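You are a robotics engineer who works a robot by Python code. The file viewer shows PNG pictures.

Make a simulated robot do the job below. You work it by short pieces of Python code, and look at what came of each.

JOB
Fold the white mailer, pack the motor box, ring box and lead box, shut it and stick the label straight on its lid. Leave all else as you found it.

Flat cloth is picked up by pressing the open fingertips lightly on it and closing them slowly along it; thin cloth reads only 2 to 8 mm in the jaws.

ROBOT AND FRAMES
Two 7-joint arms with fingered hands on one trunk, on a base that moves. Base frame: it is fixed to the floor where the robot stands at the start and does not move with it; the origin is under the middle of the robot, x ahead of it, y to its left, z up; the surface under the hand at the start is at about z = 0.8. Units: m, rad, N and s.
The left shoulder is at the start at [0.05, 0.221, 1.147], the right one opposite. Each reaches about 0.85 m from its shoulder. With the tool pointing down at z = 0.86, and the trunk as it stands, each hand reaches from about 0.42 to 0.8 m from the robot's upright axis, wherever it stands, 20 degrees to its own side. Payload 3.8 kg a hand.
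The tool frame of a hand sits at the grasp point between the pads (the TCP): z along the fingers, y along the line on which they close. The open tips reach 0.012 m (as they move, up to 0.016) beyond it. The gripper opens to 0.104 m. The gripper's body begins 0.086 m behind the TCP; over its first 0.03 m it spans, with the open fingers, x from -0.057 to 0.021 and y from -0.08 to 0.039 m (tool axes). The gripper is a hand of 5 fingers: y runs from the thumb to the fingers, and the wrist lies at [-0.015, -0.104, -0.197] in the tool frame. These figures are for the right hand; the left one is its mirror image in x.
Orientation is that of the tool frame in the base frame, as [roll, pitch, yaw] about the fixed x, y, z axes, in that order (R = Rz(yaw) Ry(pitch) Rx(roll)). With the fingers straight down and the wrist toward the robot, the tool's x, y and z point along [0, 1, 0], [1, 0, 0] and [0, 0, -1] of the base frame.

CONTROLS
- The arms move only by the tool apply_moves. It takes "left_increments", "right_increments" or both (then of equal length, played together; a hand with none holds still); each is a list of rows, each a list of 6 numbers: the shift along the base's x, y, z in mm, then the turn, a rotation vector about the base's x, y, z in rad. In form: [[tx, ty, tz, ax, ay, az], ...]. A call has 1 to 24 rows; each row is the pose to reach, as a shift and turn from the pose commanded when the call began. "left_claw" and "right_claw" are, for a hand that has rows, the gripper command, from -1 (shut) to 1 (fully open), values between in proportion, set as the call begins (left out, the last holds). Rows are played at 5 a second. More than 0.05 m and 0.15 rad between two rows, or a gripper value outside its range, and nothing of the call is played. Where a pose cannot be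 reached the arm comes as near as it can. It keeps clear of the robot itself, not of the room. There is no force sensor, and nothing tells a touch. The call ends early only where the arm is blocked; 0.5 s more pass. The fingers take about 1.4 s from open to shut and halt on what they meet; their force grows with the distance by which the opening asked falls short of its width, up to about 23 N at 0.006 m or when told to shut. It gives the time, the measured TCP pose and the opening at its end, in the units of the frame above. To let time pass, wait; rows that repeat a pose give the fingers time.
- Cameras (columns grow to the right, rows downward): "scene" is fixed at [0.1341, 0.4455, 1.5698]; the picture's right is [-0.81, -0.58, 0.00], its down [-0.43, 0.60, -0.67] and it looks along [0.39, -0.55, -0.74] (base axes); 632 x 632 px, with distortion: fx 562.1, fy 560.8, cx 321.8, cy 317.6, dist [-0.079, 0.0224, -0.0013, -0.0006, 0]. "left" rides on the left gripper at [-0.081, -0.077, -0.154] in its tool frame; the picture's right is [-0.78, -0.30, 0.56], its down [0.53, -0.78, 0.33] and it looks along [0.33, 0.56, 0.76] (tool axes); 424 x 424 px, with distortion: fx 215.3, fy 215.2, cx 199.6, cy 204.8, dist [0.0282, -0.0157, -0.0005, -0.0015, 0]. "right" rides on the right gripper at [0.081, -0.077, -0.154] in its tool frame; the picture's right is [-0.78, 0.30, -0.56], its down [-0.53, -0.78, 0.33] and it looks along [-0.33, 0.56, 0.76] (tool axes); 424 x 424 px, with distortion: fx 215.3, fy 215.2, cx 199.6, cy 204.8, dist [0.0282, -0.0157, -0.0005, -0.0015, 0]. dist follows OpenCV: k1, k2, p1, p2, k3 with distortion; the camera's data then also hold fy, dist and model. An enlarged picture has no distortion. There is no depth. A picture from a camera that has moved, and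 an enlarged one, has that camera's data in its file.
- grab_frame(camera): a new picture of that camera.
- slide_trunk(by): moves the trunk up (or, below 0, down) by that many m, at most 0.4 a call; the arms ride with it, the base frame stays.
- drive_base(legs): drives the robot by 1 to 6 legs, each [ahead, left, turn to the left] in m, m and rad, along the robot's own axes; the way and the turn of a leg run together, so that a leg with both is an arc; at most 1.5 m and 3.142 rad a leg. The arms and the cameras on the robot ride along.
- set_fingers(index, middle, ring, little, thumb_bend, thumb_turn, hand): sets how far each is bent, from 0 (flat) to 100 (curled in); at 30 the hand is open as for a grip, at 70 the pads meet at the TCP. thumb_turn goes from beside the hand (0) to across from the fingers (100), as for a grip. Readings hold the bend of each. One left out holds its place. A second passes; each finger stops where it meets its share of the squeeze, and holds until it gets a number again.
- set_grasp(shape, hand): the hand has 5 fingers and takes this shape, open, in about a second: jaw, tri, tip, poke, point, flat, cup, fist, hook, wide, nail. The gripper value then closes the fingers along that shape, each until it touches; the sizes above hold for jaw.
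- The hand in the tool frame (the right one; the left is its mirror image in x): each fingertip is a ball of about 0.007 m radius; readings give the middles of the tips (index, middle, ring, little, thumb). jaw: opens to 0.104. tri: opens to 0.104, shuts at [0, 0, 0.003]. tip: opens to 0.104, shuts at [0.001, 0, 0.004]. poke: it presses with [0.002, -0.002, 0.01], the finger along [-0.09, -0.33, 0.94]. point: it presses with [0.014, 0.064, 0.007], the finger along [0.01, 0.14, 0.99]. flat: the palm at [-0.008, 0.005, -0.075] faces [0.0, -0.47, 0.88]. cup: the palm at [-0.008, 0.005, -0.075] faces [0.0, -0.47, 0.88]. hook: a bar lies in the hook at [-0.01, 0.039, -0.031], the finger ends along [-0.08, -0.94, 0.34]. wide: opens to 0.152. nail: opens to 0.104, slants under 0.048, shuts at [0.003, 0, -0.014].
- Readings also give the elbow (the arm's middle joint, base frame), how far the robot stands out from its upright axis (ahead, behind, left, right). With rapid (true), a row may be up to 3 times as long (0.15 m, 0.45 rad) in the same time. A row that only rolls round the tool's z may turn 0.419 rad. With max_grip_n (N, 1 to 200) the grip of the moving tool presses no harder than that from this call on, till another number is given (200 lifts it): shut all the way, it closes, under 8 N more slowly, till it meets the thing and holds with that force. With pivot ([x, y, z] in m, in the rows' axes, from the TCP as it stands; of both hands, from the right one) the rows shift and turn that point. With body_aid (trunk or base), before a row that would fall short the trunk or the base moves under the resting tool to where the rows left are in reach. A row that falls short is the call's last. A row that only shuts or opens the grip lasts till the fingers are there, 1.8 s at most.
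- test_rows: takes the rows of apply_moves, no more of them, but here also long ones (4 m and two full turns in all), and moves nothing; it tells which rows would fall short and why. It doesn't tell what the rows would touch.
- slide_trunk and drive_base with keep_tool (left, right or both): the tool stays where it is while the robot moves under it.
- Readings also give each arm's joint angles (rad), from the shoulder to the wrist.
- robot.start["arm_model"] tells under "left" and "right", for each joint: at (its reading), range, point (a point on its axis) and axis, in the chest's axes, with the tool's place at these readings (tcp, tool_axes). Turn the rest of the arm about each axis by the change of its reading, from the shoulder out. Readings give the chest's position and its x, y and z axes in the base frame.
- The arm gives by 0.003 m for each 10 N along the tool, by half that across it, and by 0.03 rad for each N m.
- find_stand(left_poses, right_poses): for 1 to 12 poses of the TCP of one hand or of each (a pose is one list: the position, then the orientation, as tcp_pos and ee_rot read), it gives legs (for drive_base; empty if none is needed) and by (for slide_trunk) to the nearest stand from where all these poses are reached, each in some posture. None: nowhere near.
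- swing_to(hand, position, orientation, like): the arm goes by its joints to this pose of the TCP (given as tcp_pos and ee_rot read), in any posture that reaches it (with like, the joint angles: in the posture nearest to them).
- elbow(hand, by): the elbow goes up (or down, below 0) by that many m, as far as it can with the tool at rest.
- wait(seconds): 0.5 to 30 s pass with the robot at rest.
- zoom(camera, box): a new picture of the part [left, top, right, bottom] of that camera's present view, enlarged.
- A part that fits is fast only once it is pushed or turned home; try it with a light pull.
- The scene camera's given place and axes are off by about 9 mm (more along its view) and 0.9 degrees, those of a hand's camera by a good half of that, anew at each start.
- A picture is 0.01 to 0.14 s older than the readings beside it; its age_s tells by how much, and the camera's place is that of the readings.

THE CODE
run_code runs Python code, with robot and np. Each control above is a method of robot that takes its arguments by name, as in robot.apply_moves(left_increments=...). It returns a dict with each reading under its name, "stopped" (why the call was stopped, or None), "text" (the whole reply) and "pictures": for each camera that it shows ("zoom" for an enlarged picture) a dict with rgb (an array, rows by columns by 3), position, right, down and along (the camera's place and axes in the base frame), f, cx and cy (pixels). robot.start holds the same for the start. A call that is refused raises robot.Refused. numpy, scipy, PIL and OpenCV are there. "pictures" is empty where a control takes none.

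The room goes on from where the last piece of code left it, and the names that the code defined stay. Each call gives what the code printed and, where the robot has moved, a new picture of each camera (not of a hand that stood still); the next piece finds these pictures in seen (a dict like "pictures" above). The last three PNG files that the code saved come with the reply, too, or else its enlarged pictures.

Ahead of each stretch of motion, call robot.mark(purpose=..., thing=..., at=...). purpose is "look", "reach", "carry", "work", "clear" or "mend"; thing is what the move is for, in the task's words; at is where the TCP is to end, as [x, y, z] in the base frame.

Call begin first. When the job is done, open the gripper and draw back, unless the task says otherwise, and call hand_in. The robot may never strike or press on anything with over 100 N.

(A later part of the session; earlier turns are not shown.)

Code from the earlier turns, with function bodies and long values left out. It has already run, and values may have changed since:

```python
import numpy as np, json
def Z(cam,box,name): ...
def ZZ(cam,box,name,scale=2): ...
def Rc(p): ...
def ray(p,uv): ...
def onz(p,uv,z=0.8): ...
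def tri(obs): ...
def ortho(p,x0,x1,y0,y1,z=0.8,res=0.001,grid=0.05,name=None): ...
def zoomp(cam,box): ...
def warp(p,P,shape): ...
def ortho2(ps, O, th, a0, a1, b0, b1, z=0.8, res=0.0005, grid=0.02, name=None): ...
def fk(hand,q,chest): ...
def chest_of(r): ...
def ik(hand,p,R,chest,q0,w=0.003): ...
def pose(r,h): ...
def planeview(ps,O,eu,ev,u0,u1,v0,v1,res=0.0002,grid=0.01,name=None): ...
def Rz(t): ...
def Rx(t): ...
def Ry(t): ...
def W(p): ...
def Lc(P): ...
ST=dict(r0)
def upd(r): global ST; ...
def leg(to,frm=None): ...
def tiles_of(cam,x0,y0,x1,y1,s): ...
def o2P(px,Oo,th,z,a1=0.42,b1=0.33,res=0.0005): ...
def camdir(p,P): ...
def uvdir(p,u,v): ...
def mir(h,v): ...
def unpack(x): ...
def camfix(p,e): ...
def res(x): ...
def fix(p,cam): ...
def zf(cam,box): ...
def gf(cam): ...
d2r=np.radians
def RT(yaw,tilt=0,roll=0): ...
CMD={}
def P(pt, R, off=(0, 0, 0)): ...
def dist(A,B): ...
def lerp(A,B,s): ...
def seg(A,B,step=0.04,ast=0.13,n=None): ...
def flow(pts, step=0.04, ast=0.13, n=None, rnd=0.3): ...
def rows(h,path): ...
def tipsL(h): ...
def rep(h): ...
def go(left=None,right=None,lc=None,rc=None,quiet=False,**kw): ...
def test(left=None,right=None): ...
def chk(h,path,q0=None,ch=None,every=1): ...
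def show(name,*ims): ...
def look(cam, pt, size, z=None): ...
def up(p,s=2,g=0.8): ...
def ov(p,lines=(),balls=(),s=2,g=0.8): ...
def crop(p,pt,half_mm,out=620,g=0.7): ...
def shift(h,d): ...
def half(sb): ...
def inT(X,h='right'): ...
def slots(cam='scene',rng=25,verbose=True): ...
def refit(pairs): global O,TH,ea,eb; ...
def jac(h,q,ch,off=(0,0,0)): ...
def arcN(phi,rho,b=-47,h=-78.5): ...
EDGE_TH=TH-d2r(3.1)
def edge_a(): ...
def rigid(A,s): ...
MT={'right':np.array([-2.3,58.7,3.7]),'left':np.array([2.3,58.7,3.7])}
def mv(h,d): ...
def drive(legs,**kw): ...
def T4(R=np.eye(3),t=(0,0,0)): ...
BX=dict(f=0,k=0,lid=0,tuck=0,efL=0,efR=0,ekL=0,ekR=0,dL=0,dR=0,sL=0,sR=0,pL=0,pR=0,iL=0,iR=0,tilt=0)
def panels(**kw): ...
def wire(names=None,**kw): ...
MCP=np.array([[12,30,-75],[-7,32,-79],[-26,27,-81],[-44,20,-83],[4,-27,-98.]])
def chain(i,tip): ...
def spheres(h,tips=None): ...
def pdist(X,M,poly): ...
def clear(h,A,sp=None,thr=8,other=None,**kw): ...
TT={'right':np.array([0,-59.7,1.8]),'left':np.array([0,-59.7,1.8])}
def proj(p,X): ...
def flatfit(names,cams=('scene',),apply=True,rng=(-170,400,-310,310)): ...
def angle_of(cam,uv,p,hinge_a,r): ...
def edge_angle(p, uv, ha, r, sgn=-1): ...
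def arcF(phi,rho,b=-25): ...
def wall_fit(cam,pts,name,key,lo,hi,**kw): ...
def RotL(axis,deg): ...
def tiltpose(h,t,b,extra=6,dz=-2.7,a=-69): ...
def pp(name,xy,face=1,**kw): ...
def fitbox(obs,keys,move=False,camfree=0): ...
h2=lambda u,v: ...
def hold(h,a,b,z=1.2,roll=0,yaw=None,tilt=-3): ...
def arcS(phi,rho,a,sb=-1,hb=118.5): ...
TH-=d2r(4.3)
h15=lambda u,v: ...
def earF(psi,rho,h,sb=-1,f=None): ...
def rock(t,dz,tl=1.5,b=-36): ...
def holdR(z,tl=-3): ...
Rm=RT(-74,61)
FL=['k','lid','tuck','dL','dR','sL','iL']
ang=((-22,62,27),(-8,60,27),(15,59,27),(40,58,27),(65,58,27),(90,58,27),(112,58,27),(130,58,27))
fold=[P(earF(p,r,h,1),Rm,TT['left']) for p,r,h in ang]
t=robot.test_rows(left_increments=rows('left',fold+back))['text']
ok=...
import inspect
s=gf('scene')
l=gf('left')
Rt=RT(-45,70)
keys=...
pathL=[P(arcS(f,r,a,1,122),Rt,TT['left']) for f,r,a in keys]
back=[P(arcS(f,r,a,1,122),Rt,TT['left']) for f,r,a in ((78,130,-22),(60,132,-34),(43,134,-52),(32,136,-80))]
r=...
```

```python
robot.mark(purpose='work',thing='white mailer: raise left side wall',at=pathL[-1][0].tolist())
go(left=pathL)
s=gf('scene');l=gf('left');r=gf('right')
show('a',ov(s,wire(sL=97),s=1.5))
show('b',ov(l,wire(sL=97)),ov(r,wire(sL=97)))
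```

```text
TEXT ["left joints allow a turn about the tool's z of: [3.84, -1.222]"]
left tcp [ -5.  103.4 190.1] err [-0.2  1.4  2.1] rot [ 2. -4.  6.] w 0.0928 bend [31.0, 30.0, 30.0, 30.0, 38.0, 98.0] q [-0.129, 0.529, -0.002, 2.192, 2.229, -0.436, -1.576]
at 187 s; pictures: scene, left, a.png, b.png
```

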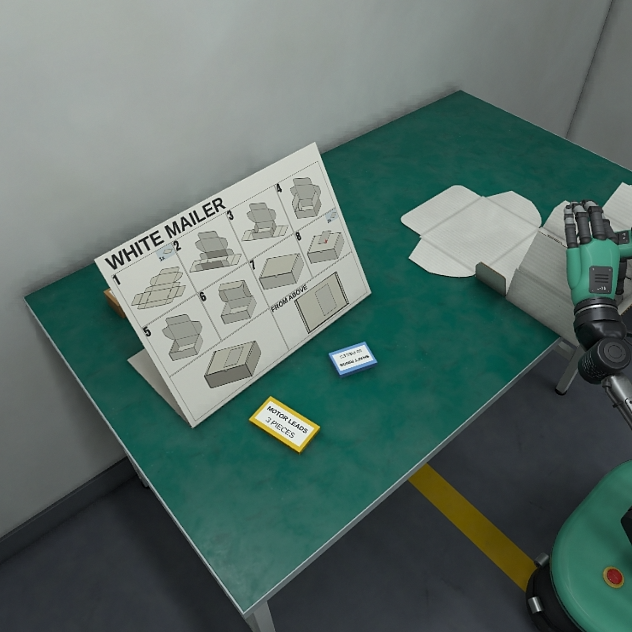

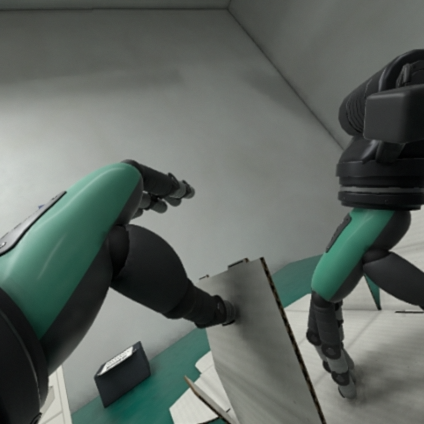

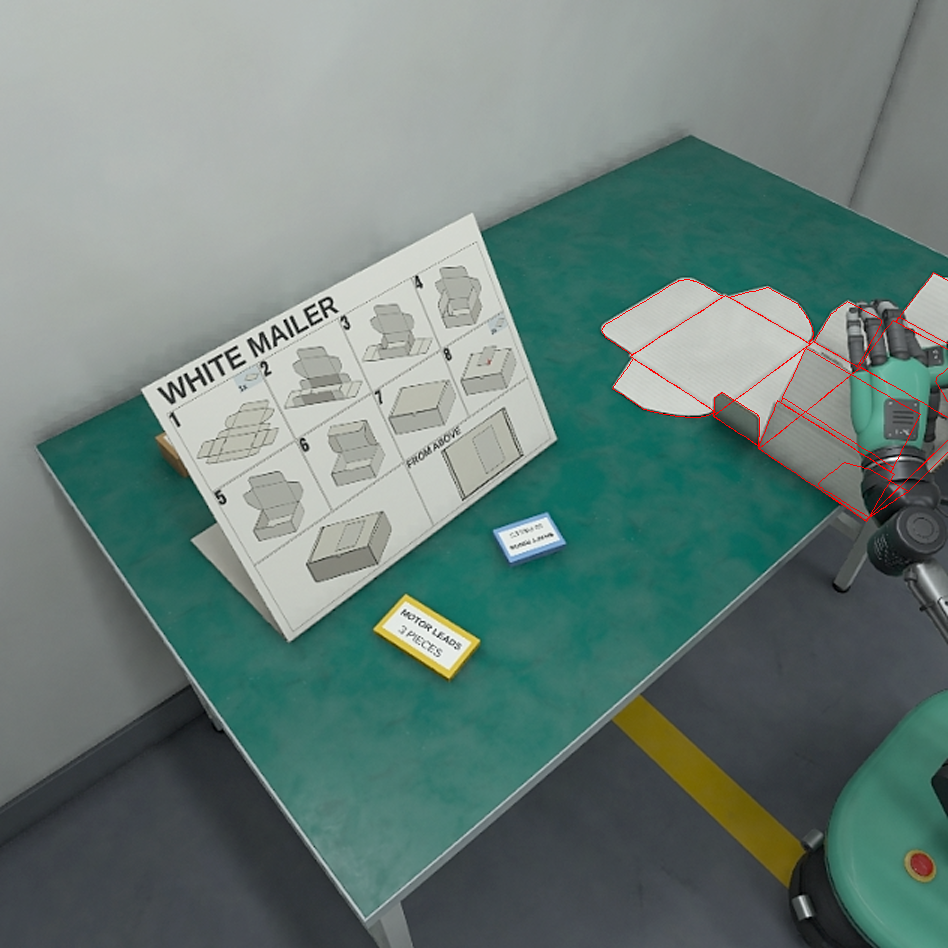

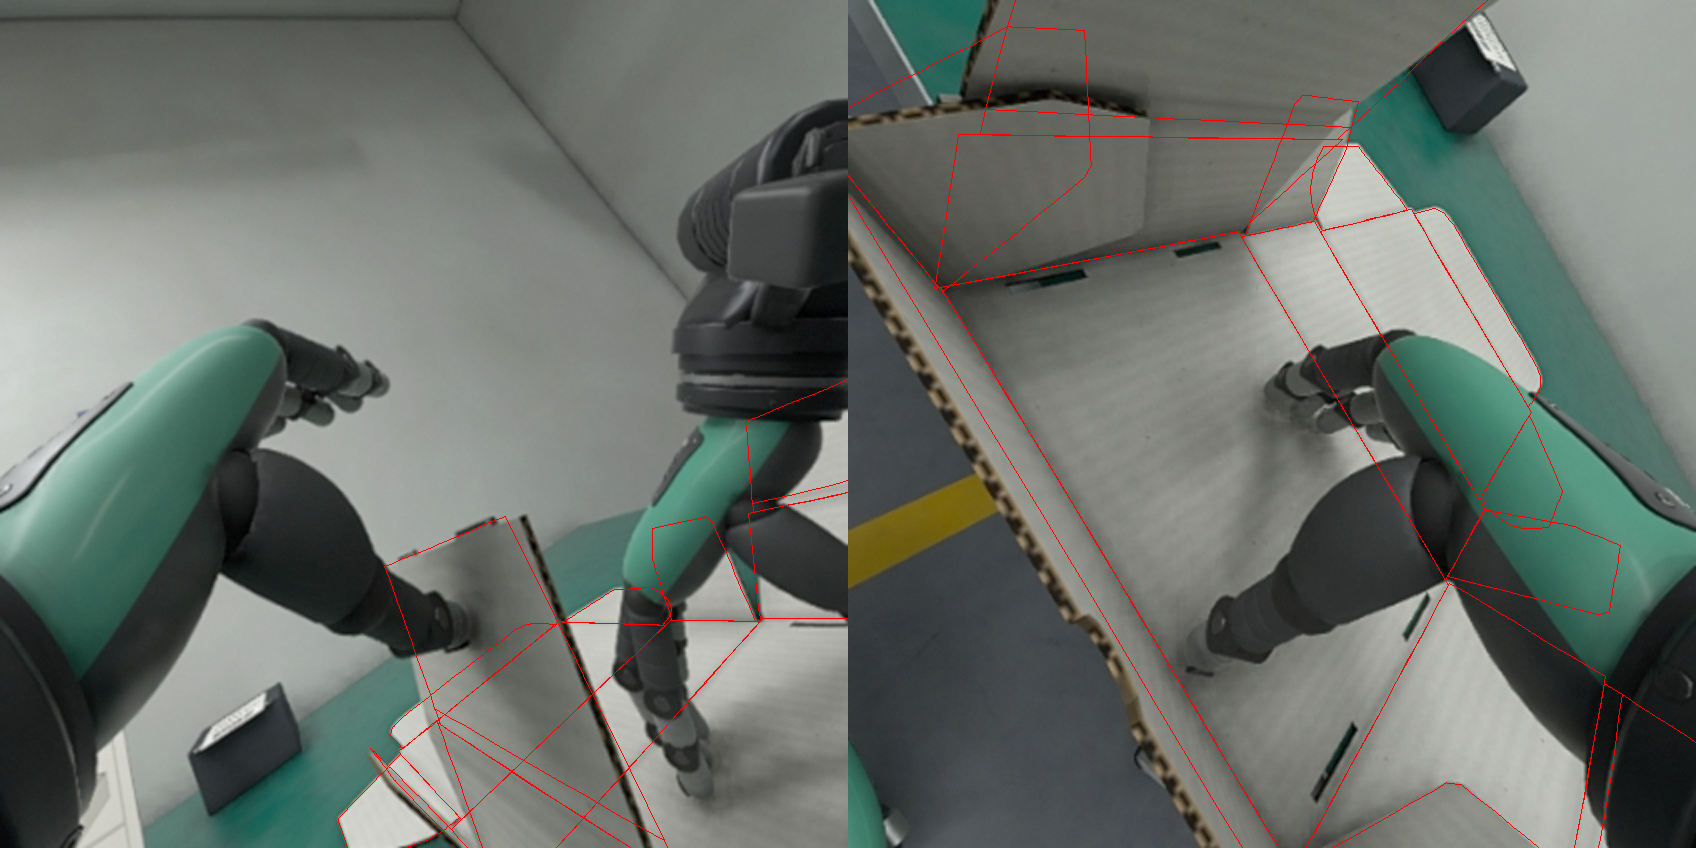

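```python
print(MCP)
BX['sL']=45
def earK(k,psi,s,h,sb=1):
    k=d2r(k);w=np.array([np.cos(k),0,np.sin(k)]);n=np.array([-np.sin(k),0,np.cos(k)])
    return np.array([78.5,sb*118.5,1.45])+h*w+s*(np.cos(d2r(psi))*np.array([0,sb,0])+np.sin(d2r(psi))*n)
GL=MT['left']
def swingpose(k,psi,s,h,yaw,tilt,lean): return P(earK(k,psi,s,h),RotL([1,0,0],-lean)@RT(yaw,tilt),GL)
SW=[(0,70,42,78,0,-25,15),(10,73,42,77,0,-23,14),(22,77,42,77,2,-20,12),(35,82,42,77,4,-17,10),(48,85,42,77,6,-13,8),(62,87,43,77,9,-9,6),(75,87,44,77,12,-4,4),(86,87,45,77,14,0,3)]
for w in SW:
    A=swingpose(*w);print(w[0],earK(*w[:4]).round(0),clear('left',A,other=(pose(ST,'right'),None),k=w[0],ekL=w[1],thr=12),clear('right',pose(ST,'right'),k=w[0],thr=15))
chk('left',[swingpose(*w) for w in SW])
print(robot.start['arm_model']['left'])
```

```text
[[ 12.  30. -75.]
 [ -7.  32. -79.]
 [-26.  27. -81.]
 [-44.  20. -83.]
 [  4. -27. -98.]]
0 [156. 133.  41.] ['ekL:indexT 0'] ['base:middleT -0', 'f:thumbT 4', 'table:middleT 3']
10 [147. 131.  54.] ['ekL:indexT 0'] ['base:middleT -0', 'f:thumbT 4', 'table:middleT 3']
22 [135. 128.  68.] ['ekL:middleT 0'] ['base:middleT -0', 'f:thumbT 4', 'table:middleT 3']
35 [118. 124.  80.] ['ekL:middleT 0'] ['base:middleT -0', 'f:thumbT 4', 'table:middleT 3']
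48 [ 99. 122.  87.] ['ekL:middleT -0'] ['base:middleT -0', 'f:thumbT 4', 'table:middleT 3']
62 [ 77. 121.  90.] ['ekL:middleT -0'] ['base:middleT -0', 'f:thumbT 4', 'table:middleT 3']
75 [ 56. 121.  87.] ['ekL:middleT -0'] ['base:middleT -0', 'f:thumbT 4', 'table:middleT 3']
86 [ 39. 121.  81.] ['ekL:middleT 0', 'HAND cam-wrist 18'] ['base:middleT -0', 'f:thumbT 4', 'table:middleT 3']
0 [ 1.    0.45 -0.56  1.34  0.9  -1.62  0.47] e0.2 elb [-204.  319.  188.] wr [ 94. 210. 280.]
1 [ 0.97  0.47 -0.55  1.45  0.88 -1.64  0.53] e0.0 elb [-210.  326.  185.] wr [ 76. 203. 293.]
2 [ 0.93  0.5  -0.56  1.59  0.83 -1.67  0.63] e0.0 elb [-218.  333.  180.] wr [ 50. 188. 306.]
3 [ 0.9   0.52 -0.57  1.73  0.77 -1.71  0.74] e0.0 elb [-226.  339.  174.] wr [ 20. 172. 315.]
4 [ 0.85  0.55 -0.58  1.88  0.69 -1.73  0.85] e0.0 elb [-238.  347.  167.] wr [-15. 155. 317.]
5 [ 0.8   0.58 -0.62  2.02  0.59 -1.77  0.96] e0.0 elb [-249.  352.  160.] wr [-53. 137. 313.]
6 [ 0.74  0.6  -0.68  2.15  0.45 -1.79  1.07] e0.0 elb [-262.  358.  153.] wr [-92. 117. 300.]
7 [ 0.69  0.62 -0.74  2.23  0.32 -1.8   1.15] e0.0 elb [-274.  362.  146.] wr [-122.  104.  284.]
{'at': [1.18072, 0.636, -0.71244, 2.11761, 0.78226, -1.90503, 0.93131], 'range': [[-1.15192, 2.96706], [-0.40143, 2.56563], [-2.56563, 2.56563], [0.03491, 2.51327], [-2.86234, 2.86234], [-2.00713, 2.00713], [-3.00197, 3.00197]], 'point': [[0.0397, 0.1521, 0.0002], [0.0397, 0.2212, 0.0002], [0.1049, 0.2732, -0.0266], [0.2762, 0.379, -0.0727], [0.3223, 0.3064, -0.0057], [0.3592, 0.1374, 0.135], [0.3982, 0.1374, 0.0962]], 'axis': [[0.0, -1.0, 0.0], [0.38, 0.0, 0.925], [-0.7441, -0.594, 0.3058], [0.1674, -0.6089, -0.7754], [-0.1655, 0.758, -0.6309], [-0.5664, -0.5968, -0.5684], [-0.7084, 0.0001, 0.7058]], 'slides': [False, False, False, False, False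, False, False], 'tcp': [0.4904, 0.1223, -0.0456], 'tool_axes': [[0.0, 1.0, -0.0001], [0.99, 0.0, 0.141], [0.141, -0.0001, -0.99]]}
at 187 s; pictures: none, as the robot has not moved
```

```python
SW=[(0,70,42,78,0,-25,15),(10,73,42,77,0,-23,14),(22,77,42,77,2,-20,12),(35,82,42,77,4,-17,10),(48,85,42,77,6,-13,9),(62,87,43,77,9,-9,8),(75,87,44,77,11,-5,7),(86,87,45,77,13,-2,7)]
pre=swingpose(0,70,42,92,0,-25,15)
Rm=lerp((np.zeros(3),Rt),(np.zeros(3),pre[1]),0.12)[1];Rm2=lerp((np.zeros(3),Rt),(np.zeros(3),pre[1]),0.25)[1]
p1=[P(arcS(80,134,-18,1,122),Rt,TT['left']),P(arcS(65,142,-14,1,122),Rt,TT['left']),P(arcS(53,158,-8,1,122),Rm,TT['left'])]
wp=[p1[-1],P(arcS(50,186,0,1,122),Rm2,TT['left']),P([120,175,170],lerp((np.zeros(3),Rt),(np.zeros(3),pre[1]),0.7)[1],GL),P([176,142,75],pre[1],GL),pre]
path=p1+flow(wp,step=0.042,ast=0.14)
for i,A in enumerate(path): print(i,Lc(A[0]).round(0),Lc(A[0]+A[1]@TT['left']/1000).round(0),clear('left',A,other=(pose(ST,'right'),None),thr=12,sL=[85,70,57][i] if i<3 else 47))
chk('left',path,every=3);test(left=path)
```

```text
0 [ -5. 132. 190.] [-18. 145. 133.] ['iL:thumbT 1']
1 [ -1. 169. 187.] [-14. 182. 130.] ['iL:thumbT 1']
2 [ 16. 202. 180.] [ -8. 217. 128.] ['iL:thumbT -1']
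3 [ 28. 216. 185.] [ -3. 232. 137.] []
4 [ 38. 220. 186.] [ -0. 236. 143.] []
5 [ 42. 216. 184.] [ -1. 233. 147.] []
6 [ 47. 210. 181.] [ -1. 226. 150.] []
7 [ 52. 203. 177.] [ -1. 219. 154.] []
8 [ 57. 197. 174.] [  1. 212. 157.] []
9 [ 63. 190. 168.] [  6. 204. 159.] []
10 [ 75. 180. 156.] [ 17. 193. 156.] []
11 [ 91. 169. 139.] [ 33. 180. 146.] []
12 [107. 158. 121.] [ 50. 167. 136.] []
13 [119. 150. 106.] [ 64. 156. 128.] []
14 [119. 138.  69.] [ 64. 144.  92.] ['ekL:indexT 11']
0 [-0.16  0.54  0.09  2.17  2.28 -0.52 -1.57] e0.0 elb [-468.  363.  100.] wr [-150.  299.  160.]
3 [-0.22  1.04  0.21  2.1   2.35 -0.33 -1.14] e0.0 elb [-444.  466.  204.] wr [-130.  371.  219.]
6 [-0.25  1.8   0.11  2.11  2.41 -0.03 -0.51] e0.1 elb [-368.  493.  400.] wr [-97. 343. 288.]
9 [-0.39  2.36  0.19  1.95  2.69 -0.15 -0.18] e0.0 elb [-290.  409.  515.] wr [-38. 297. 336.]
12 [-0.86  2.52  0.63  1.48  2.3  -0.67  0.39] e0.1 elb [-203.  364.  461.] wr [ 71. 239. 327.]
14 [-1.1   2.52  0.85  1.37  2.09 -0.78  0.54] e14.8 elb [-181.  360.  409.] wr [ 88. 218. 282.]
every row is in reach
left fingertips at the last pose, as now bent (base frame): [[0.382, -0.373, 0.845], [0.386, -0.357, 0.839], [0.392, -0.341, 0.838], [0.401, -0.323, 0.852], [0.286, -0.336, 0.89]]
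at 189 s; pictures: scene
```

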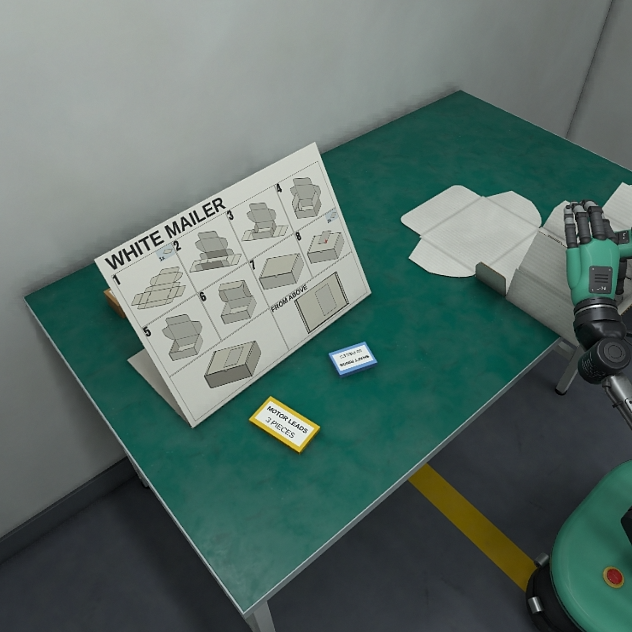

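```python
wp=[p1[-1],P(arcS(50,186,0,1,122),RT(-48,45),TT['left']),P([105,150,165],RotL([1,0,0],-6)@RT(-28,5),GL),P([176,142,85],RotL([1,0,0],-13)@RT(-5,-21),GL),pre]
path=p1[:2]+[P(arcS(53,158,-8,1,122),RT(-47,63),TT['left'])]
wp[0]=path[-1]
path+=flow(wp,step=0.042,ast=0.14)
for i,A in enumerate(path): print(i,Lc(A[0]).round(0),Lc(A[0]+A[1]@TT['left']/1000).round(0),clear('left',A,other=(pose(ST,'right'),None),thr=12,sL=[85,70,57][i] if i<3 else 47))
print(max(dist(a,b)[0] for a,b in zip([CMD['left']]+path,path)),max(dist(a,b)[1] for a,b in zip([CMD['left']]+path,path)))
chk('left',path,every=3)
```

```text
0 [ -5. 132. 190.] [-18. 145. 133.] ['iL:thumbT 1']
1 [ -1. 169. 187.] [-14. 182. 130.] ['iL:thumbT 1']
2 [  9. 198. 182.] [ -8. 217. 128.] ['iL:thumbT -1']
3 [ 17. 204. 184.] [ -5. 228. 134.] ['iL:thumbT 10']
4 [ 25. 208. 186.] [ -1. 237. 141.] []
5 [ 31. 205. 183.] [ -1. 236. 143.] []
6 [ 35. 200. 179.] [ -2. 231. 145.] []
7 [ 40. 193. 174.] [ -3. 224. 146.] []
8 [ 45. 186. 169.] [ -2. 216. 148.] []
9 [ 51. 180. 163.] [ -0. 208. 149.] []
10 [ 60. 173. 155.] [  7. 199. 148.] []
11 [ 75. 167. 144.] [ 19. 189. 143.] []
12 [ 91. 161. 132.] [ 34. 179. 137.] []
13 [107. 155. 120.] [ 50. 169. 132.] []
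14 [118. 150. 107.] [ 62. 159. 125.] []
15 [119. 138.  69.] [ 64. 144.  92.] ['ekL:indexT 11']
0.04021814081678599 0.1364530879149741
0 [-0.16  0.54  0.09  2.17  2.28 -0.52 -1.57] e0.0 elb [-468.  363.  100.] wr [-150.  299.  160.]
3 [-0.13  0.9   0.2   2.05  2.3  -0.56 -1.29] e0.0 elb [-441.  444.  170.] wr [-122.  377.  211.]
6 [ 0.22  1.42 -0.2   2.1   1.89 -0.37 -0.49] e0.2 elb [-389.  497.  298.] wr [-96. 347. 285.]
9 [ 0.74  1.09 -0.5   2.04  1.2  -1.02  0.22] e0.0 elb [-316.  461.  239.] wr [-57. 279. 332.]
12 [ 1.03  0.77 -0.7   1.69  1.1  -1.39  0.41] e0.0 elb [-235.  398.  225.] wr [ 29. 235. 334.]
15 [ 1.14  0.53 -0.79  1.25  1.08 -1.5   0.51] e0.0 elb [-191.  335.  222.] wr [108. 210. 280.]
at 189 s; pictures: none, as the robot has not moved
```

```python
robot.mark(purpose='reach',thing='white mailer: back-left ear, to raise the back wall',at=pre[0].tolist())
go(left=path)
s=gf('scene');l=gf('left');r=gf('right')
z=look('scene',[130,135,40],260)
show('a',ov(z,wire(),tipsL('left'),s=1.5))
show('b',ov(l,wire(),tipsL('left')),ov(r,wire(),tipsL('left')))
print(tipsL('left').round(1))
```

```text
TEXT ["left joints allow a turn about the tool's z of: [1.047, -1.396]"]
left tcp [120.1 136.2  69.4] err [ 1.2 -1.7  0.7] rot [ 5. -4.  0.] w 0.0979 bend [31.0, 30.0, 30.0, 30.0, 33.0, 97.0] q [1.164, 0.543, -0.84, 1.258, 1.107, -1.477, 0.524]
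[[170.8 123.3  45.4]
 [171.5 140.1  39.4]
 [174.1 156.2  37.7]
 [179.  176.2  51.5]
 [ 64.8 142.2  91.8]]
at 193 s; pictures: scene, left, a.png, b.png
```

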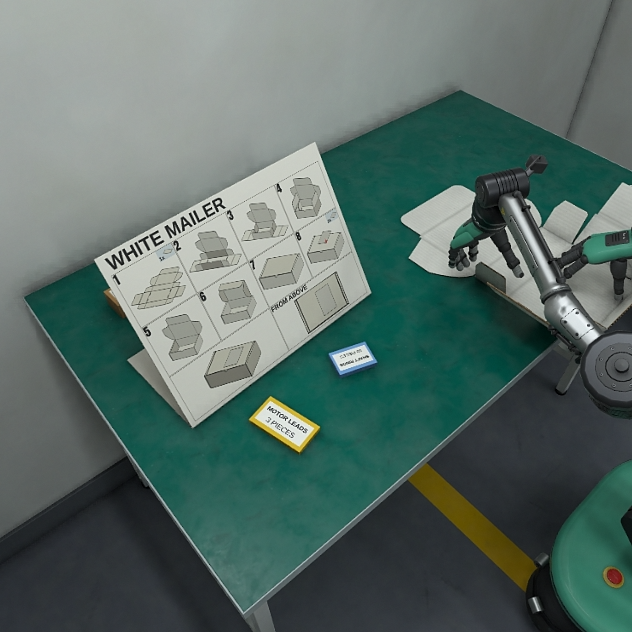

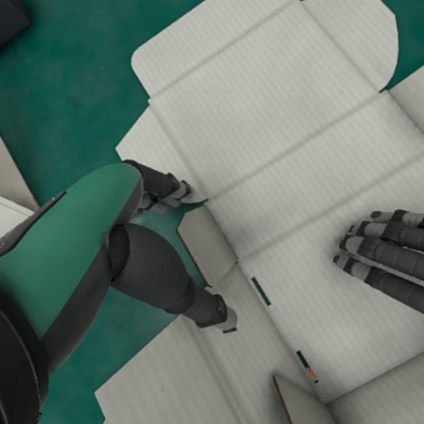

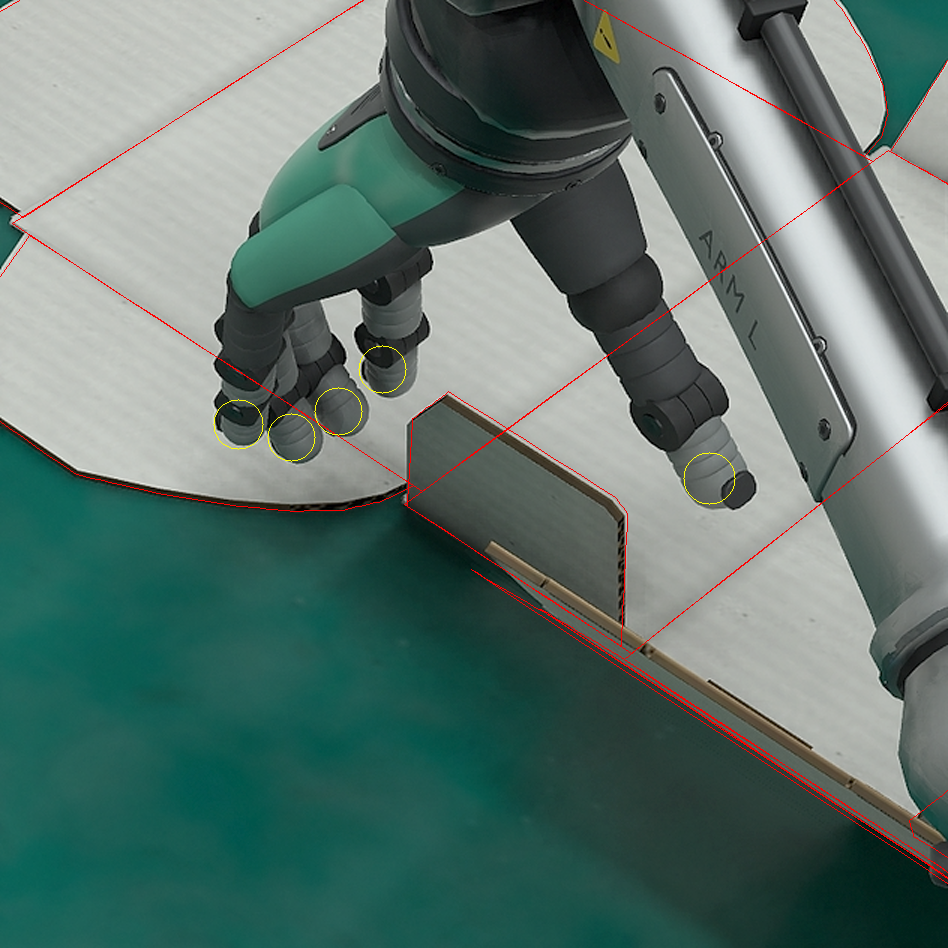

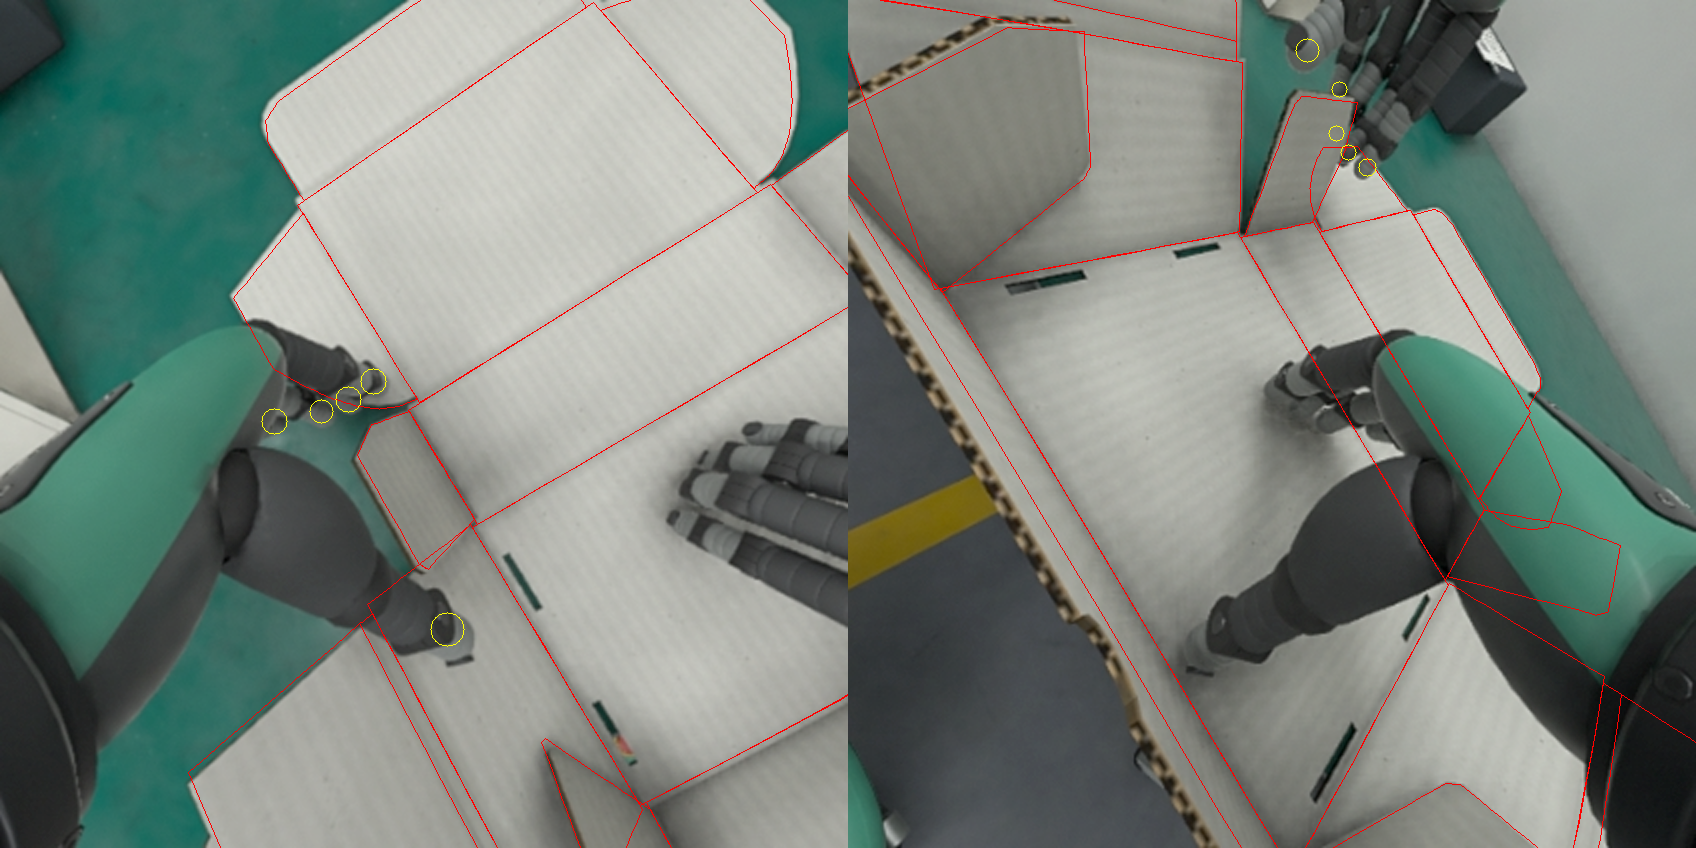

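```python
def interp(tab,x):
    T=np.array(tab,float);return [np.interp(x,T[:,0],T[:,i]) for i in range(T.shape[1])]
path=[swingpose(0,70,42,84,0,-25,15),swingpose(0,70,42,78,0,-25,15)]+[swingpose(*interp(SW,k)) for k in(4,10,17,25,33)]
robot.mark(purpose='work',thing='white mailer: raise back wall',at=swingpose(*SW[-1])[0].tolist())
go(left=path)
l=gf('left');r=gf('right')
z=look('scene',[130,100,60],400)
show('a',ov(z,wire(k=31,ekL=81),tipsL('left'),s=1.5))
show('b',ov(l,wire(k=31,ekL=81),tipsL('left')),ov(r,wire(k=31,ekL=81),tipsL('left')))
print(tipsL('left').round(1));rep('right')
```

```text
TEXT ["left joints allow a turn about the tool's z of: [2.094, -1.92]"]
left tcp [ 67.7 124.1  99.8] err [ 1.9  1.1 -0.2] rot [ 3. -8.  2.] w 0.0983 bend [31.0, 30.0, 30.0, 30.0, 33.0, 97.0] q [1.075, 0.691, -0.834, 1.709, 0.977, -1.541, 0.853]
[[121.9 117.9  81.2]
 [123.8 134.8  76.2]
 [122.8 151.5  76.5]
 [124.1 170.6  92.4]
 [ 10.  123.2 115.7]]
right tcp [-16.   -5.4  14.4] err [3.5 2.1 7. ] rot [ 14. -36.   3.] w 0.1005 bend [32.0, 30.0, 30.0, 31.0, 30.0, 97.0] q [0.667, 0.398, -0.873, 1.96, 0.412, -1.377, 0.456]
at 195 s; pictures: scene, left, a.png, b.png
```

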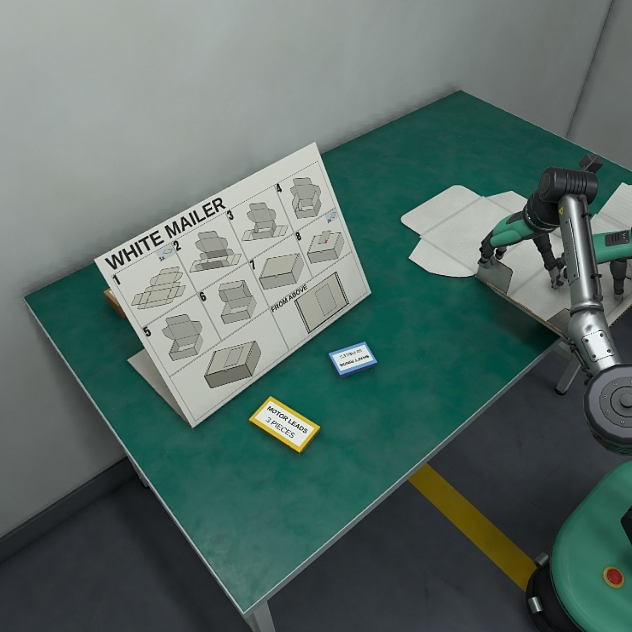

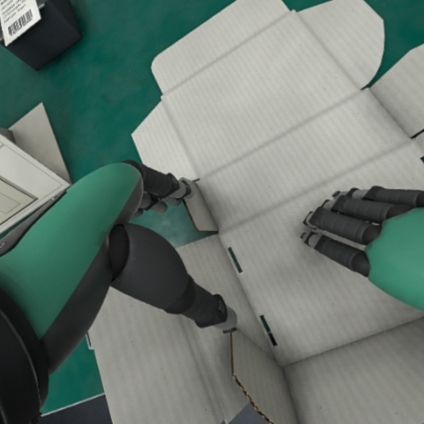

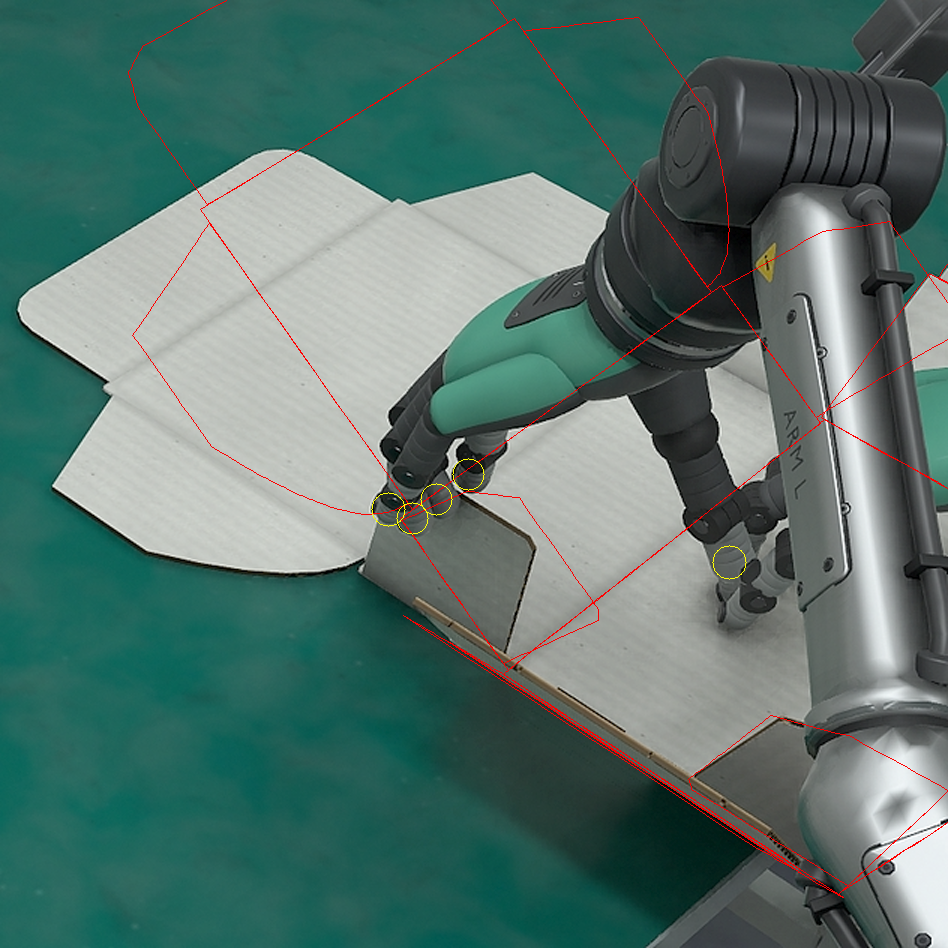

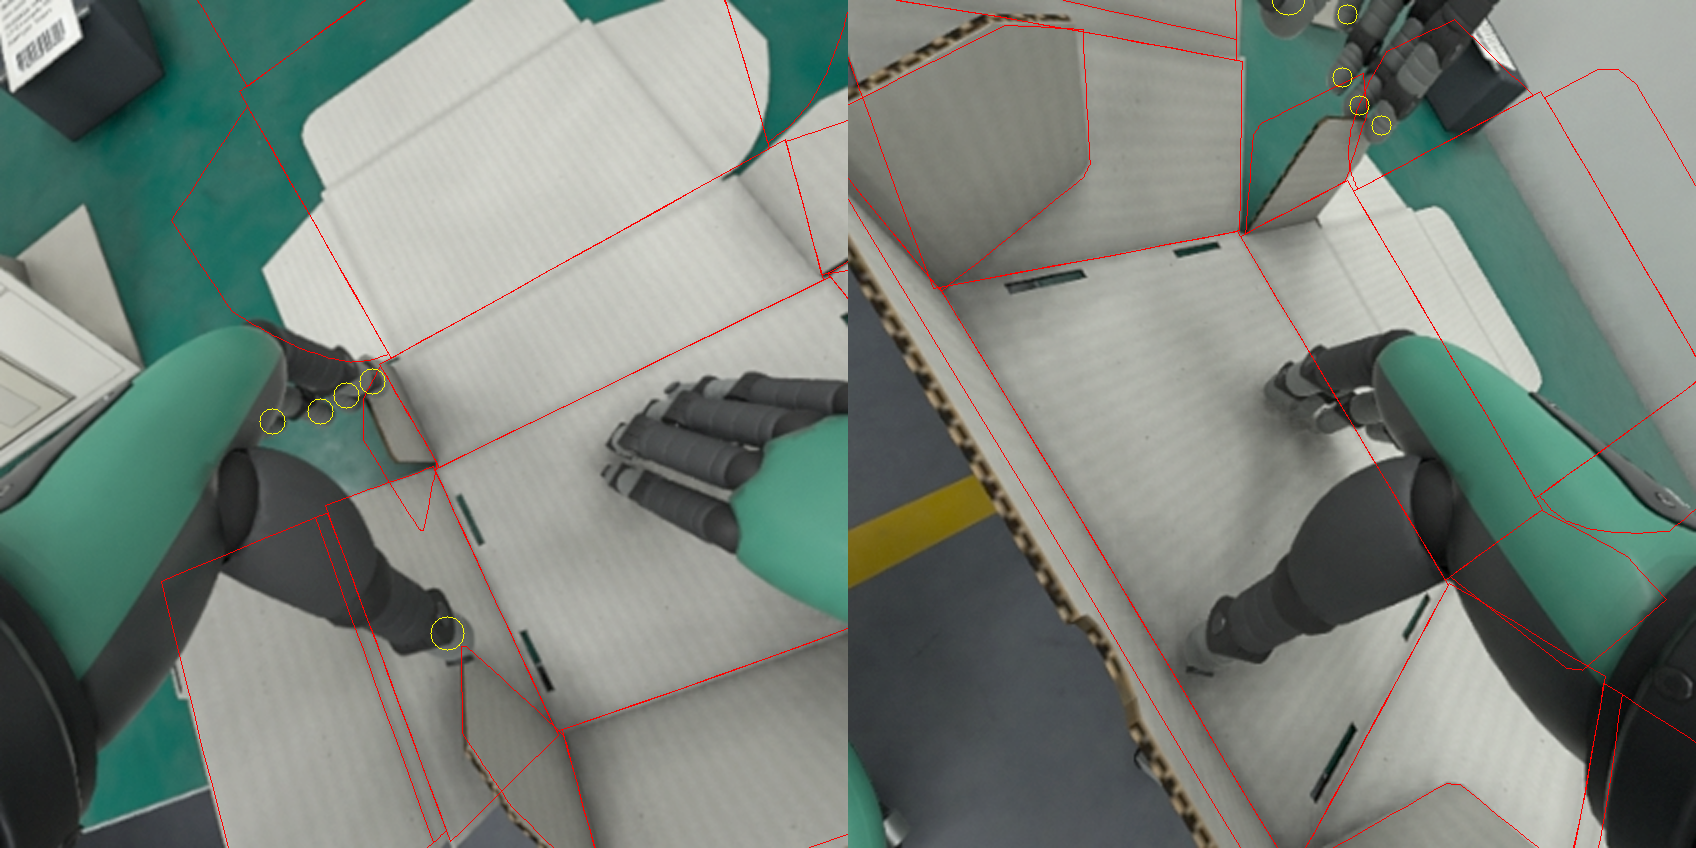

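```python
nm,C,rr=spheres('left')
def contact_h(k,psi,s,yaw,tilt,lean,dr=-0.3):
    out=[]
    for dpsi in np.arange(-9,10,1.5):
        M,poly=panels(k=k,ekL=psi+dpsi)['ekL']
        for h in np.arange(92,62,-0.25):
            A=swingpose(k,psi,s,h,yaw,tilt,lean);X=Lc(C/1000@A[1].T+A[0]);d=pdist(X,M,poly)-(rr+dr)
            if d.min()<0:break
        out.append((round(dpsi,1),h,nm[d.argmin()]))
    return out
for w in [(0,70,42,0,-25,15),(0,72,35,18,-28,30),(30,82,36,15,-20,30),(60,87,39,12,-10,28),(86,87,43,8,0,27),(86,87,43,8,18,27)]:
    o=contact_h(*w);print(w,[(a,b) for a,b,c in o],min(o,key=lambda x:x[1]))
```

```text
(0, 70, 42, 0, -25, 15) [(np.float64(-9.0), np.float64(79.0)), (np.float64(-7.5), np.float64(78.75)), (np.float64(-6.0), np.float64(78.5)), (np.float64(-4.5), np.float64(78.0)), (np.float64(-3.0), np.float64(77.0)), (np.float64(-1.5), np.float64(75.75)), (np.float64(0.0), np.float64(75.5)), (np.float64(1.5), np.float64(78.5)), (np.float64(3.0), np.float64(79.75)), (np.float64(4.5), np.float64(80.75)), (np.float64(6.0), np.float64(81.25)), (np.float64(7.5), np.float64(81.5)), (np.float64(9.0), np.float64(81.75))] (np.float64(0.0), np.float64(75.5), 'indexT')
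(0, 72, 35, 18, -28, 30) [(np.float64(-9.0), np.float64(82.25)), (np.float64(-7.5), np.float64(82.0)), (np.float64(-6.0), np.float64(81.5)), (np.float64(-4.5), np.float64(81.0)), (np.float64(-3.0), np.float64(80.25)), (np.float64(-1.5), np.float64(79.25)), (np.float64(0.0), np.float64(77.5)), (np.float64(1.5), np.float64(76.75)), (np.float64(3.0), np.float64(77.75)), (np.float64(4.5), np.float64(78.5)), (np.float64(6.0), np.float64(78.75)), (np.float64(7.5), np.float64(79.0)), (np.float64(9.0), np.float64(79.25))] (np.float64(1.5), np.float64(76.75), 'indexT')
(30, 82, 36, 15, -20, 30) [(np.float64(-9.0), np.float64(84.25)), (np.float64(-7.5), np.float64(84.0)), (np.float64(-6.0), np.float64(83.75)), (np.float64(-4.5), np.float64(83.25)), (np.float64(-3.0), np.float64(82.75)), (np.float64(-1.5), np.float64(82.0)), (np.float64(0.0), np.float64(80.75)), (np.float64(1.5), np.float64(78.25)), (np.float64(3.0), np.float64(76.25)), (np.float64(4.5), np.float64(76.75)), (np.float64(6.0), np.float64(77.0)), (np.float64(7.5), np.float64(77.25)), (np.float64(9.0), np.float64(77.25))] (np.float64(3.0), np.float64(76.25), 'indexT')
(60, 87, 39, 12, -10, 28) [(np.float64(-9.0), np.float64(85.0)), (np.float64(-7.5), np.float64(85.0)), (np.float64(-6.0), np.float64(84.75)), (np.float64(-4.5), np.float64(84.25)), (np.float64(-3.0), np.float64(83.75)), (np.float64(-1.5), np.float64(82.75)), (np.float64(0.0), np.float64(81.5)), (np.float64(1.5), np.float64(78.0)), (np.float64(3.0), np.float64(75.25)), (np.float64(4.5), np.float64(75.75)), (np.float64(6.0), np.float64(76.0)), (np.float64(7.5), np.float64(76.25)), (np.float64(9.0), np.float64(76.25))] (np.float64(3.0), np.float64(75.25), 'indexT')
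(86, 87, 43, 8, 0, 27) [(np.float64(-9.0), np.float64(84.75)), (np.float64(-7.5), np.float64(84.75)), (np.float64(-6.0), np.float64(84.5)), (np.float64(-4.5), np.float64(84.25)), (np.float64(-3.0), np.float64(83.5)), (np.float64(-1.5), np.float64(82.5)), (np.float64(0.0), np.float64(81.0)), (np.float64(1.5), np.float64(74.25)), (np.float64(3.0), np.float64(75.0)), (np.float64(4.5), np.float64(75.5)), (np.float64(6.0), np.float64(76.0)), (np.float64(7.5), np.float64(76.0)), (np.float64(9.0), np.float64(76.0))] (np.float64(1.5), np.float64(74.25), 'indexT')
(86, 87, 43, 8, 18, 27) [(np.float64(-9.0), np.float64(84.25)), (np.float64(-7.5), np.float64(84.25)), (np.float64(-6.0), np.float64(84.0)), (np.float64(-4.5), np.float64(83.5)), (np.float64(-3.0), np.float64(82.75)), (np.float64(-1.5), np.float64(81.75)), (np.float64(0.0), np.float64(79.75)), (np.float64(1.5), np.float64(74.5)), (np.float64(3.0), np.float64(75.25)), (np.float64(4.5), np.float64(76.0)), (np.float64(6.0), np.float64(76.25)), (np.float64(7.5), np.float64(76.5)), (np.float64(9.0), np.float64(76.5))] (np.float64(1.5), np.float64(74.5), 'indexT')
at 195 s; pictures: none, as the robot has not moved
```

```python
SW=[(0,69,35,74,18,-27,26),(10,72,35,74,18,-25,26),(22,76,36,74,17,-22,26),(35,80,37,74,16,-18,25),(48,83,39,74,15,-14,25),(62,85,41,74,14,-9,25),(75,85,42,74,13,-4,25),(86,85,43,74,12,0,25)]
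pre=swingpose(0,69,35,89,18,-27,26)
path=flow([CMD['left'],swingpose(24,74,50,92,10,-22,17),swingpose(8,70,42,94,16,-26,24),pre],step=0.02,ast=0.1)
for A in path: print(clear('left',A,other=(pose(ST,'right'),None),thr=5))
for w in SW:
    A=swingpose(*w);print(w[0],clear('left',A,other=(pose(ST,'right'),None),k=w[0],ekL=w[1]+2,thr=12))
chk('left',[swingpose(*w) for w in SW],every=3)
robot.mark(purpose='mend',thing='white mailer: hook the back-left ear again',at=pre[0].tolist())
go(left=path)
l=gf('left');r=gf('right')
z=look('scene',[140,130,40],200)
show('a',ov(z,wire(),tipsL('left'),s=1.5))
show('b',ov(look('left',[150,130,40],120),wire(),tipsL('left'),s=2),ov(look('right',[150,130,40],140),wire(),tipsL('left'),s=2))
print(tipsL('left').round(1))
```

```text
['ekL:middleT 1']
['ekL:middleT -1']
['ekL:middleT 3']
[]
[]
0 ['ekL:indexT -2']
10 ['ekL:indexT -2']
22 ['ekL:indexT -2']
35 ['ekL:indexT -1']
48 ['ekL:indexT -1']
62 ['ekL:indexT -1']
75 ['ekL:indexT -1']
86 ['ekL:indexT -1']
0 [ 1.05  0.57 -0.71  1.3   1.2  -1.48  0.79] e0.0 elb [-208.  348.  207.] wr [ 97. 238. 264.]
3 [ 0.95  0.72 -0.69  1.7   1.1  -1.46  1.01] e0.0 elb [-240.  385.  202.] wr [ 25. 215. 298.]
6 [ 0.71  0.93 -0.66  2.18  0.83 -1.32  1.28] e0.0 elb [-301.  431.  199.] wr [-91. 193. 285.]
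7 [ 0.62  0.98 -0.66  2.28  0.71 -1.27  1.35] e0.0 elb [-320.  441.  200.] wr [-121.  188.  269.]
TEXT ["left joints allow a turn about the tool's z of: [1.222, -1.047]"]
left tcp [120.  128.   69.2] err [-0.  -0.1  0.3] rot [ 3. -1. -2.] w 0.0982 bend [31.0, 30.0, 30.0, 30.0, 33.0, 97.0] q [1.096, 0.527, -0.721, 1.204, 1.185, -1.478, 0.754]
[[169.3 124.   39.6]
 [165.2 139.1  31. ]
 [162.1 154.1  25.8]
 [162.5 177.2  34.9]
 [ 68.3 124.1  99.2]]
at 198 s; pictures: scene, left, a.png, b.png
```

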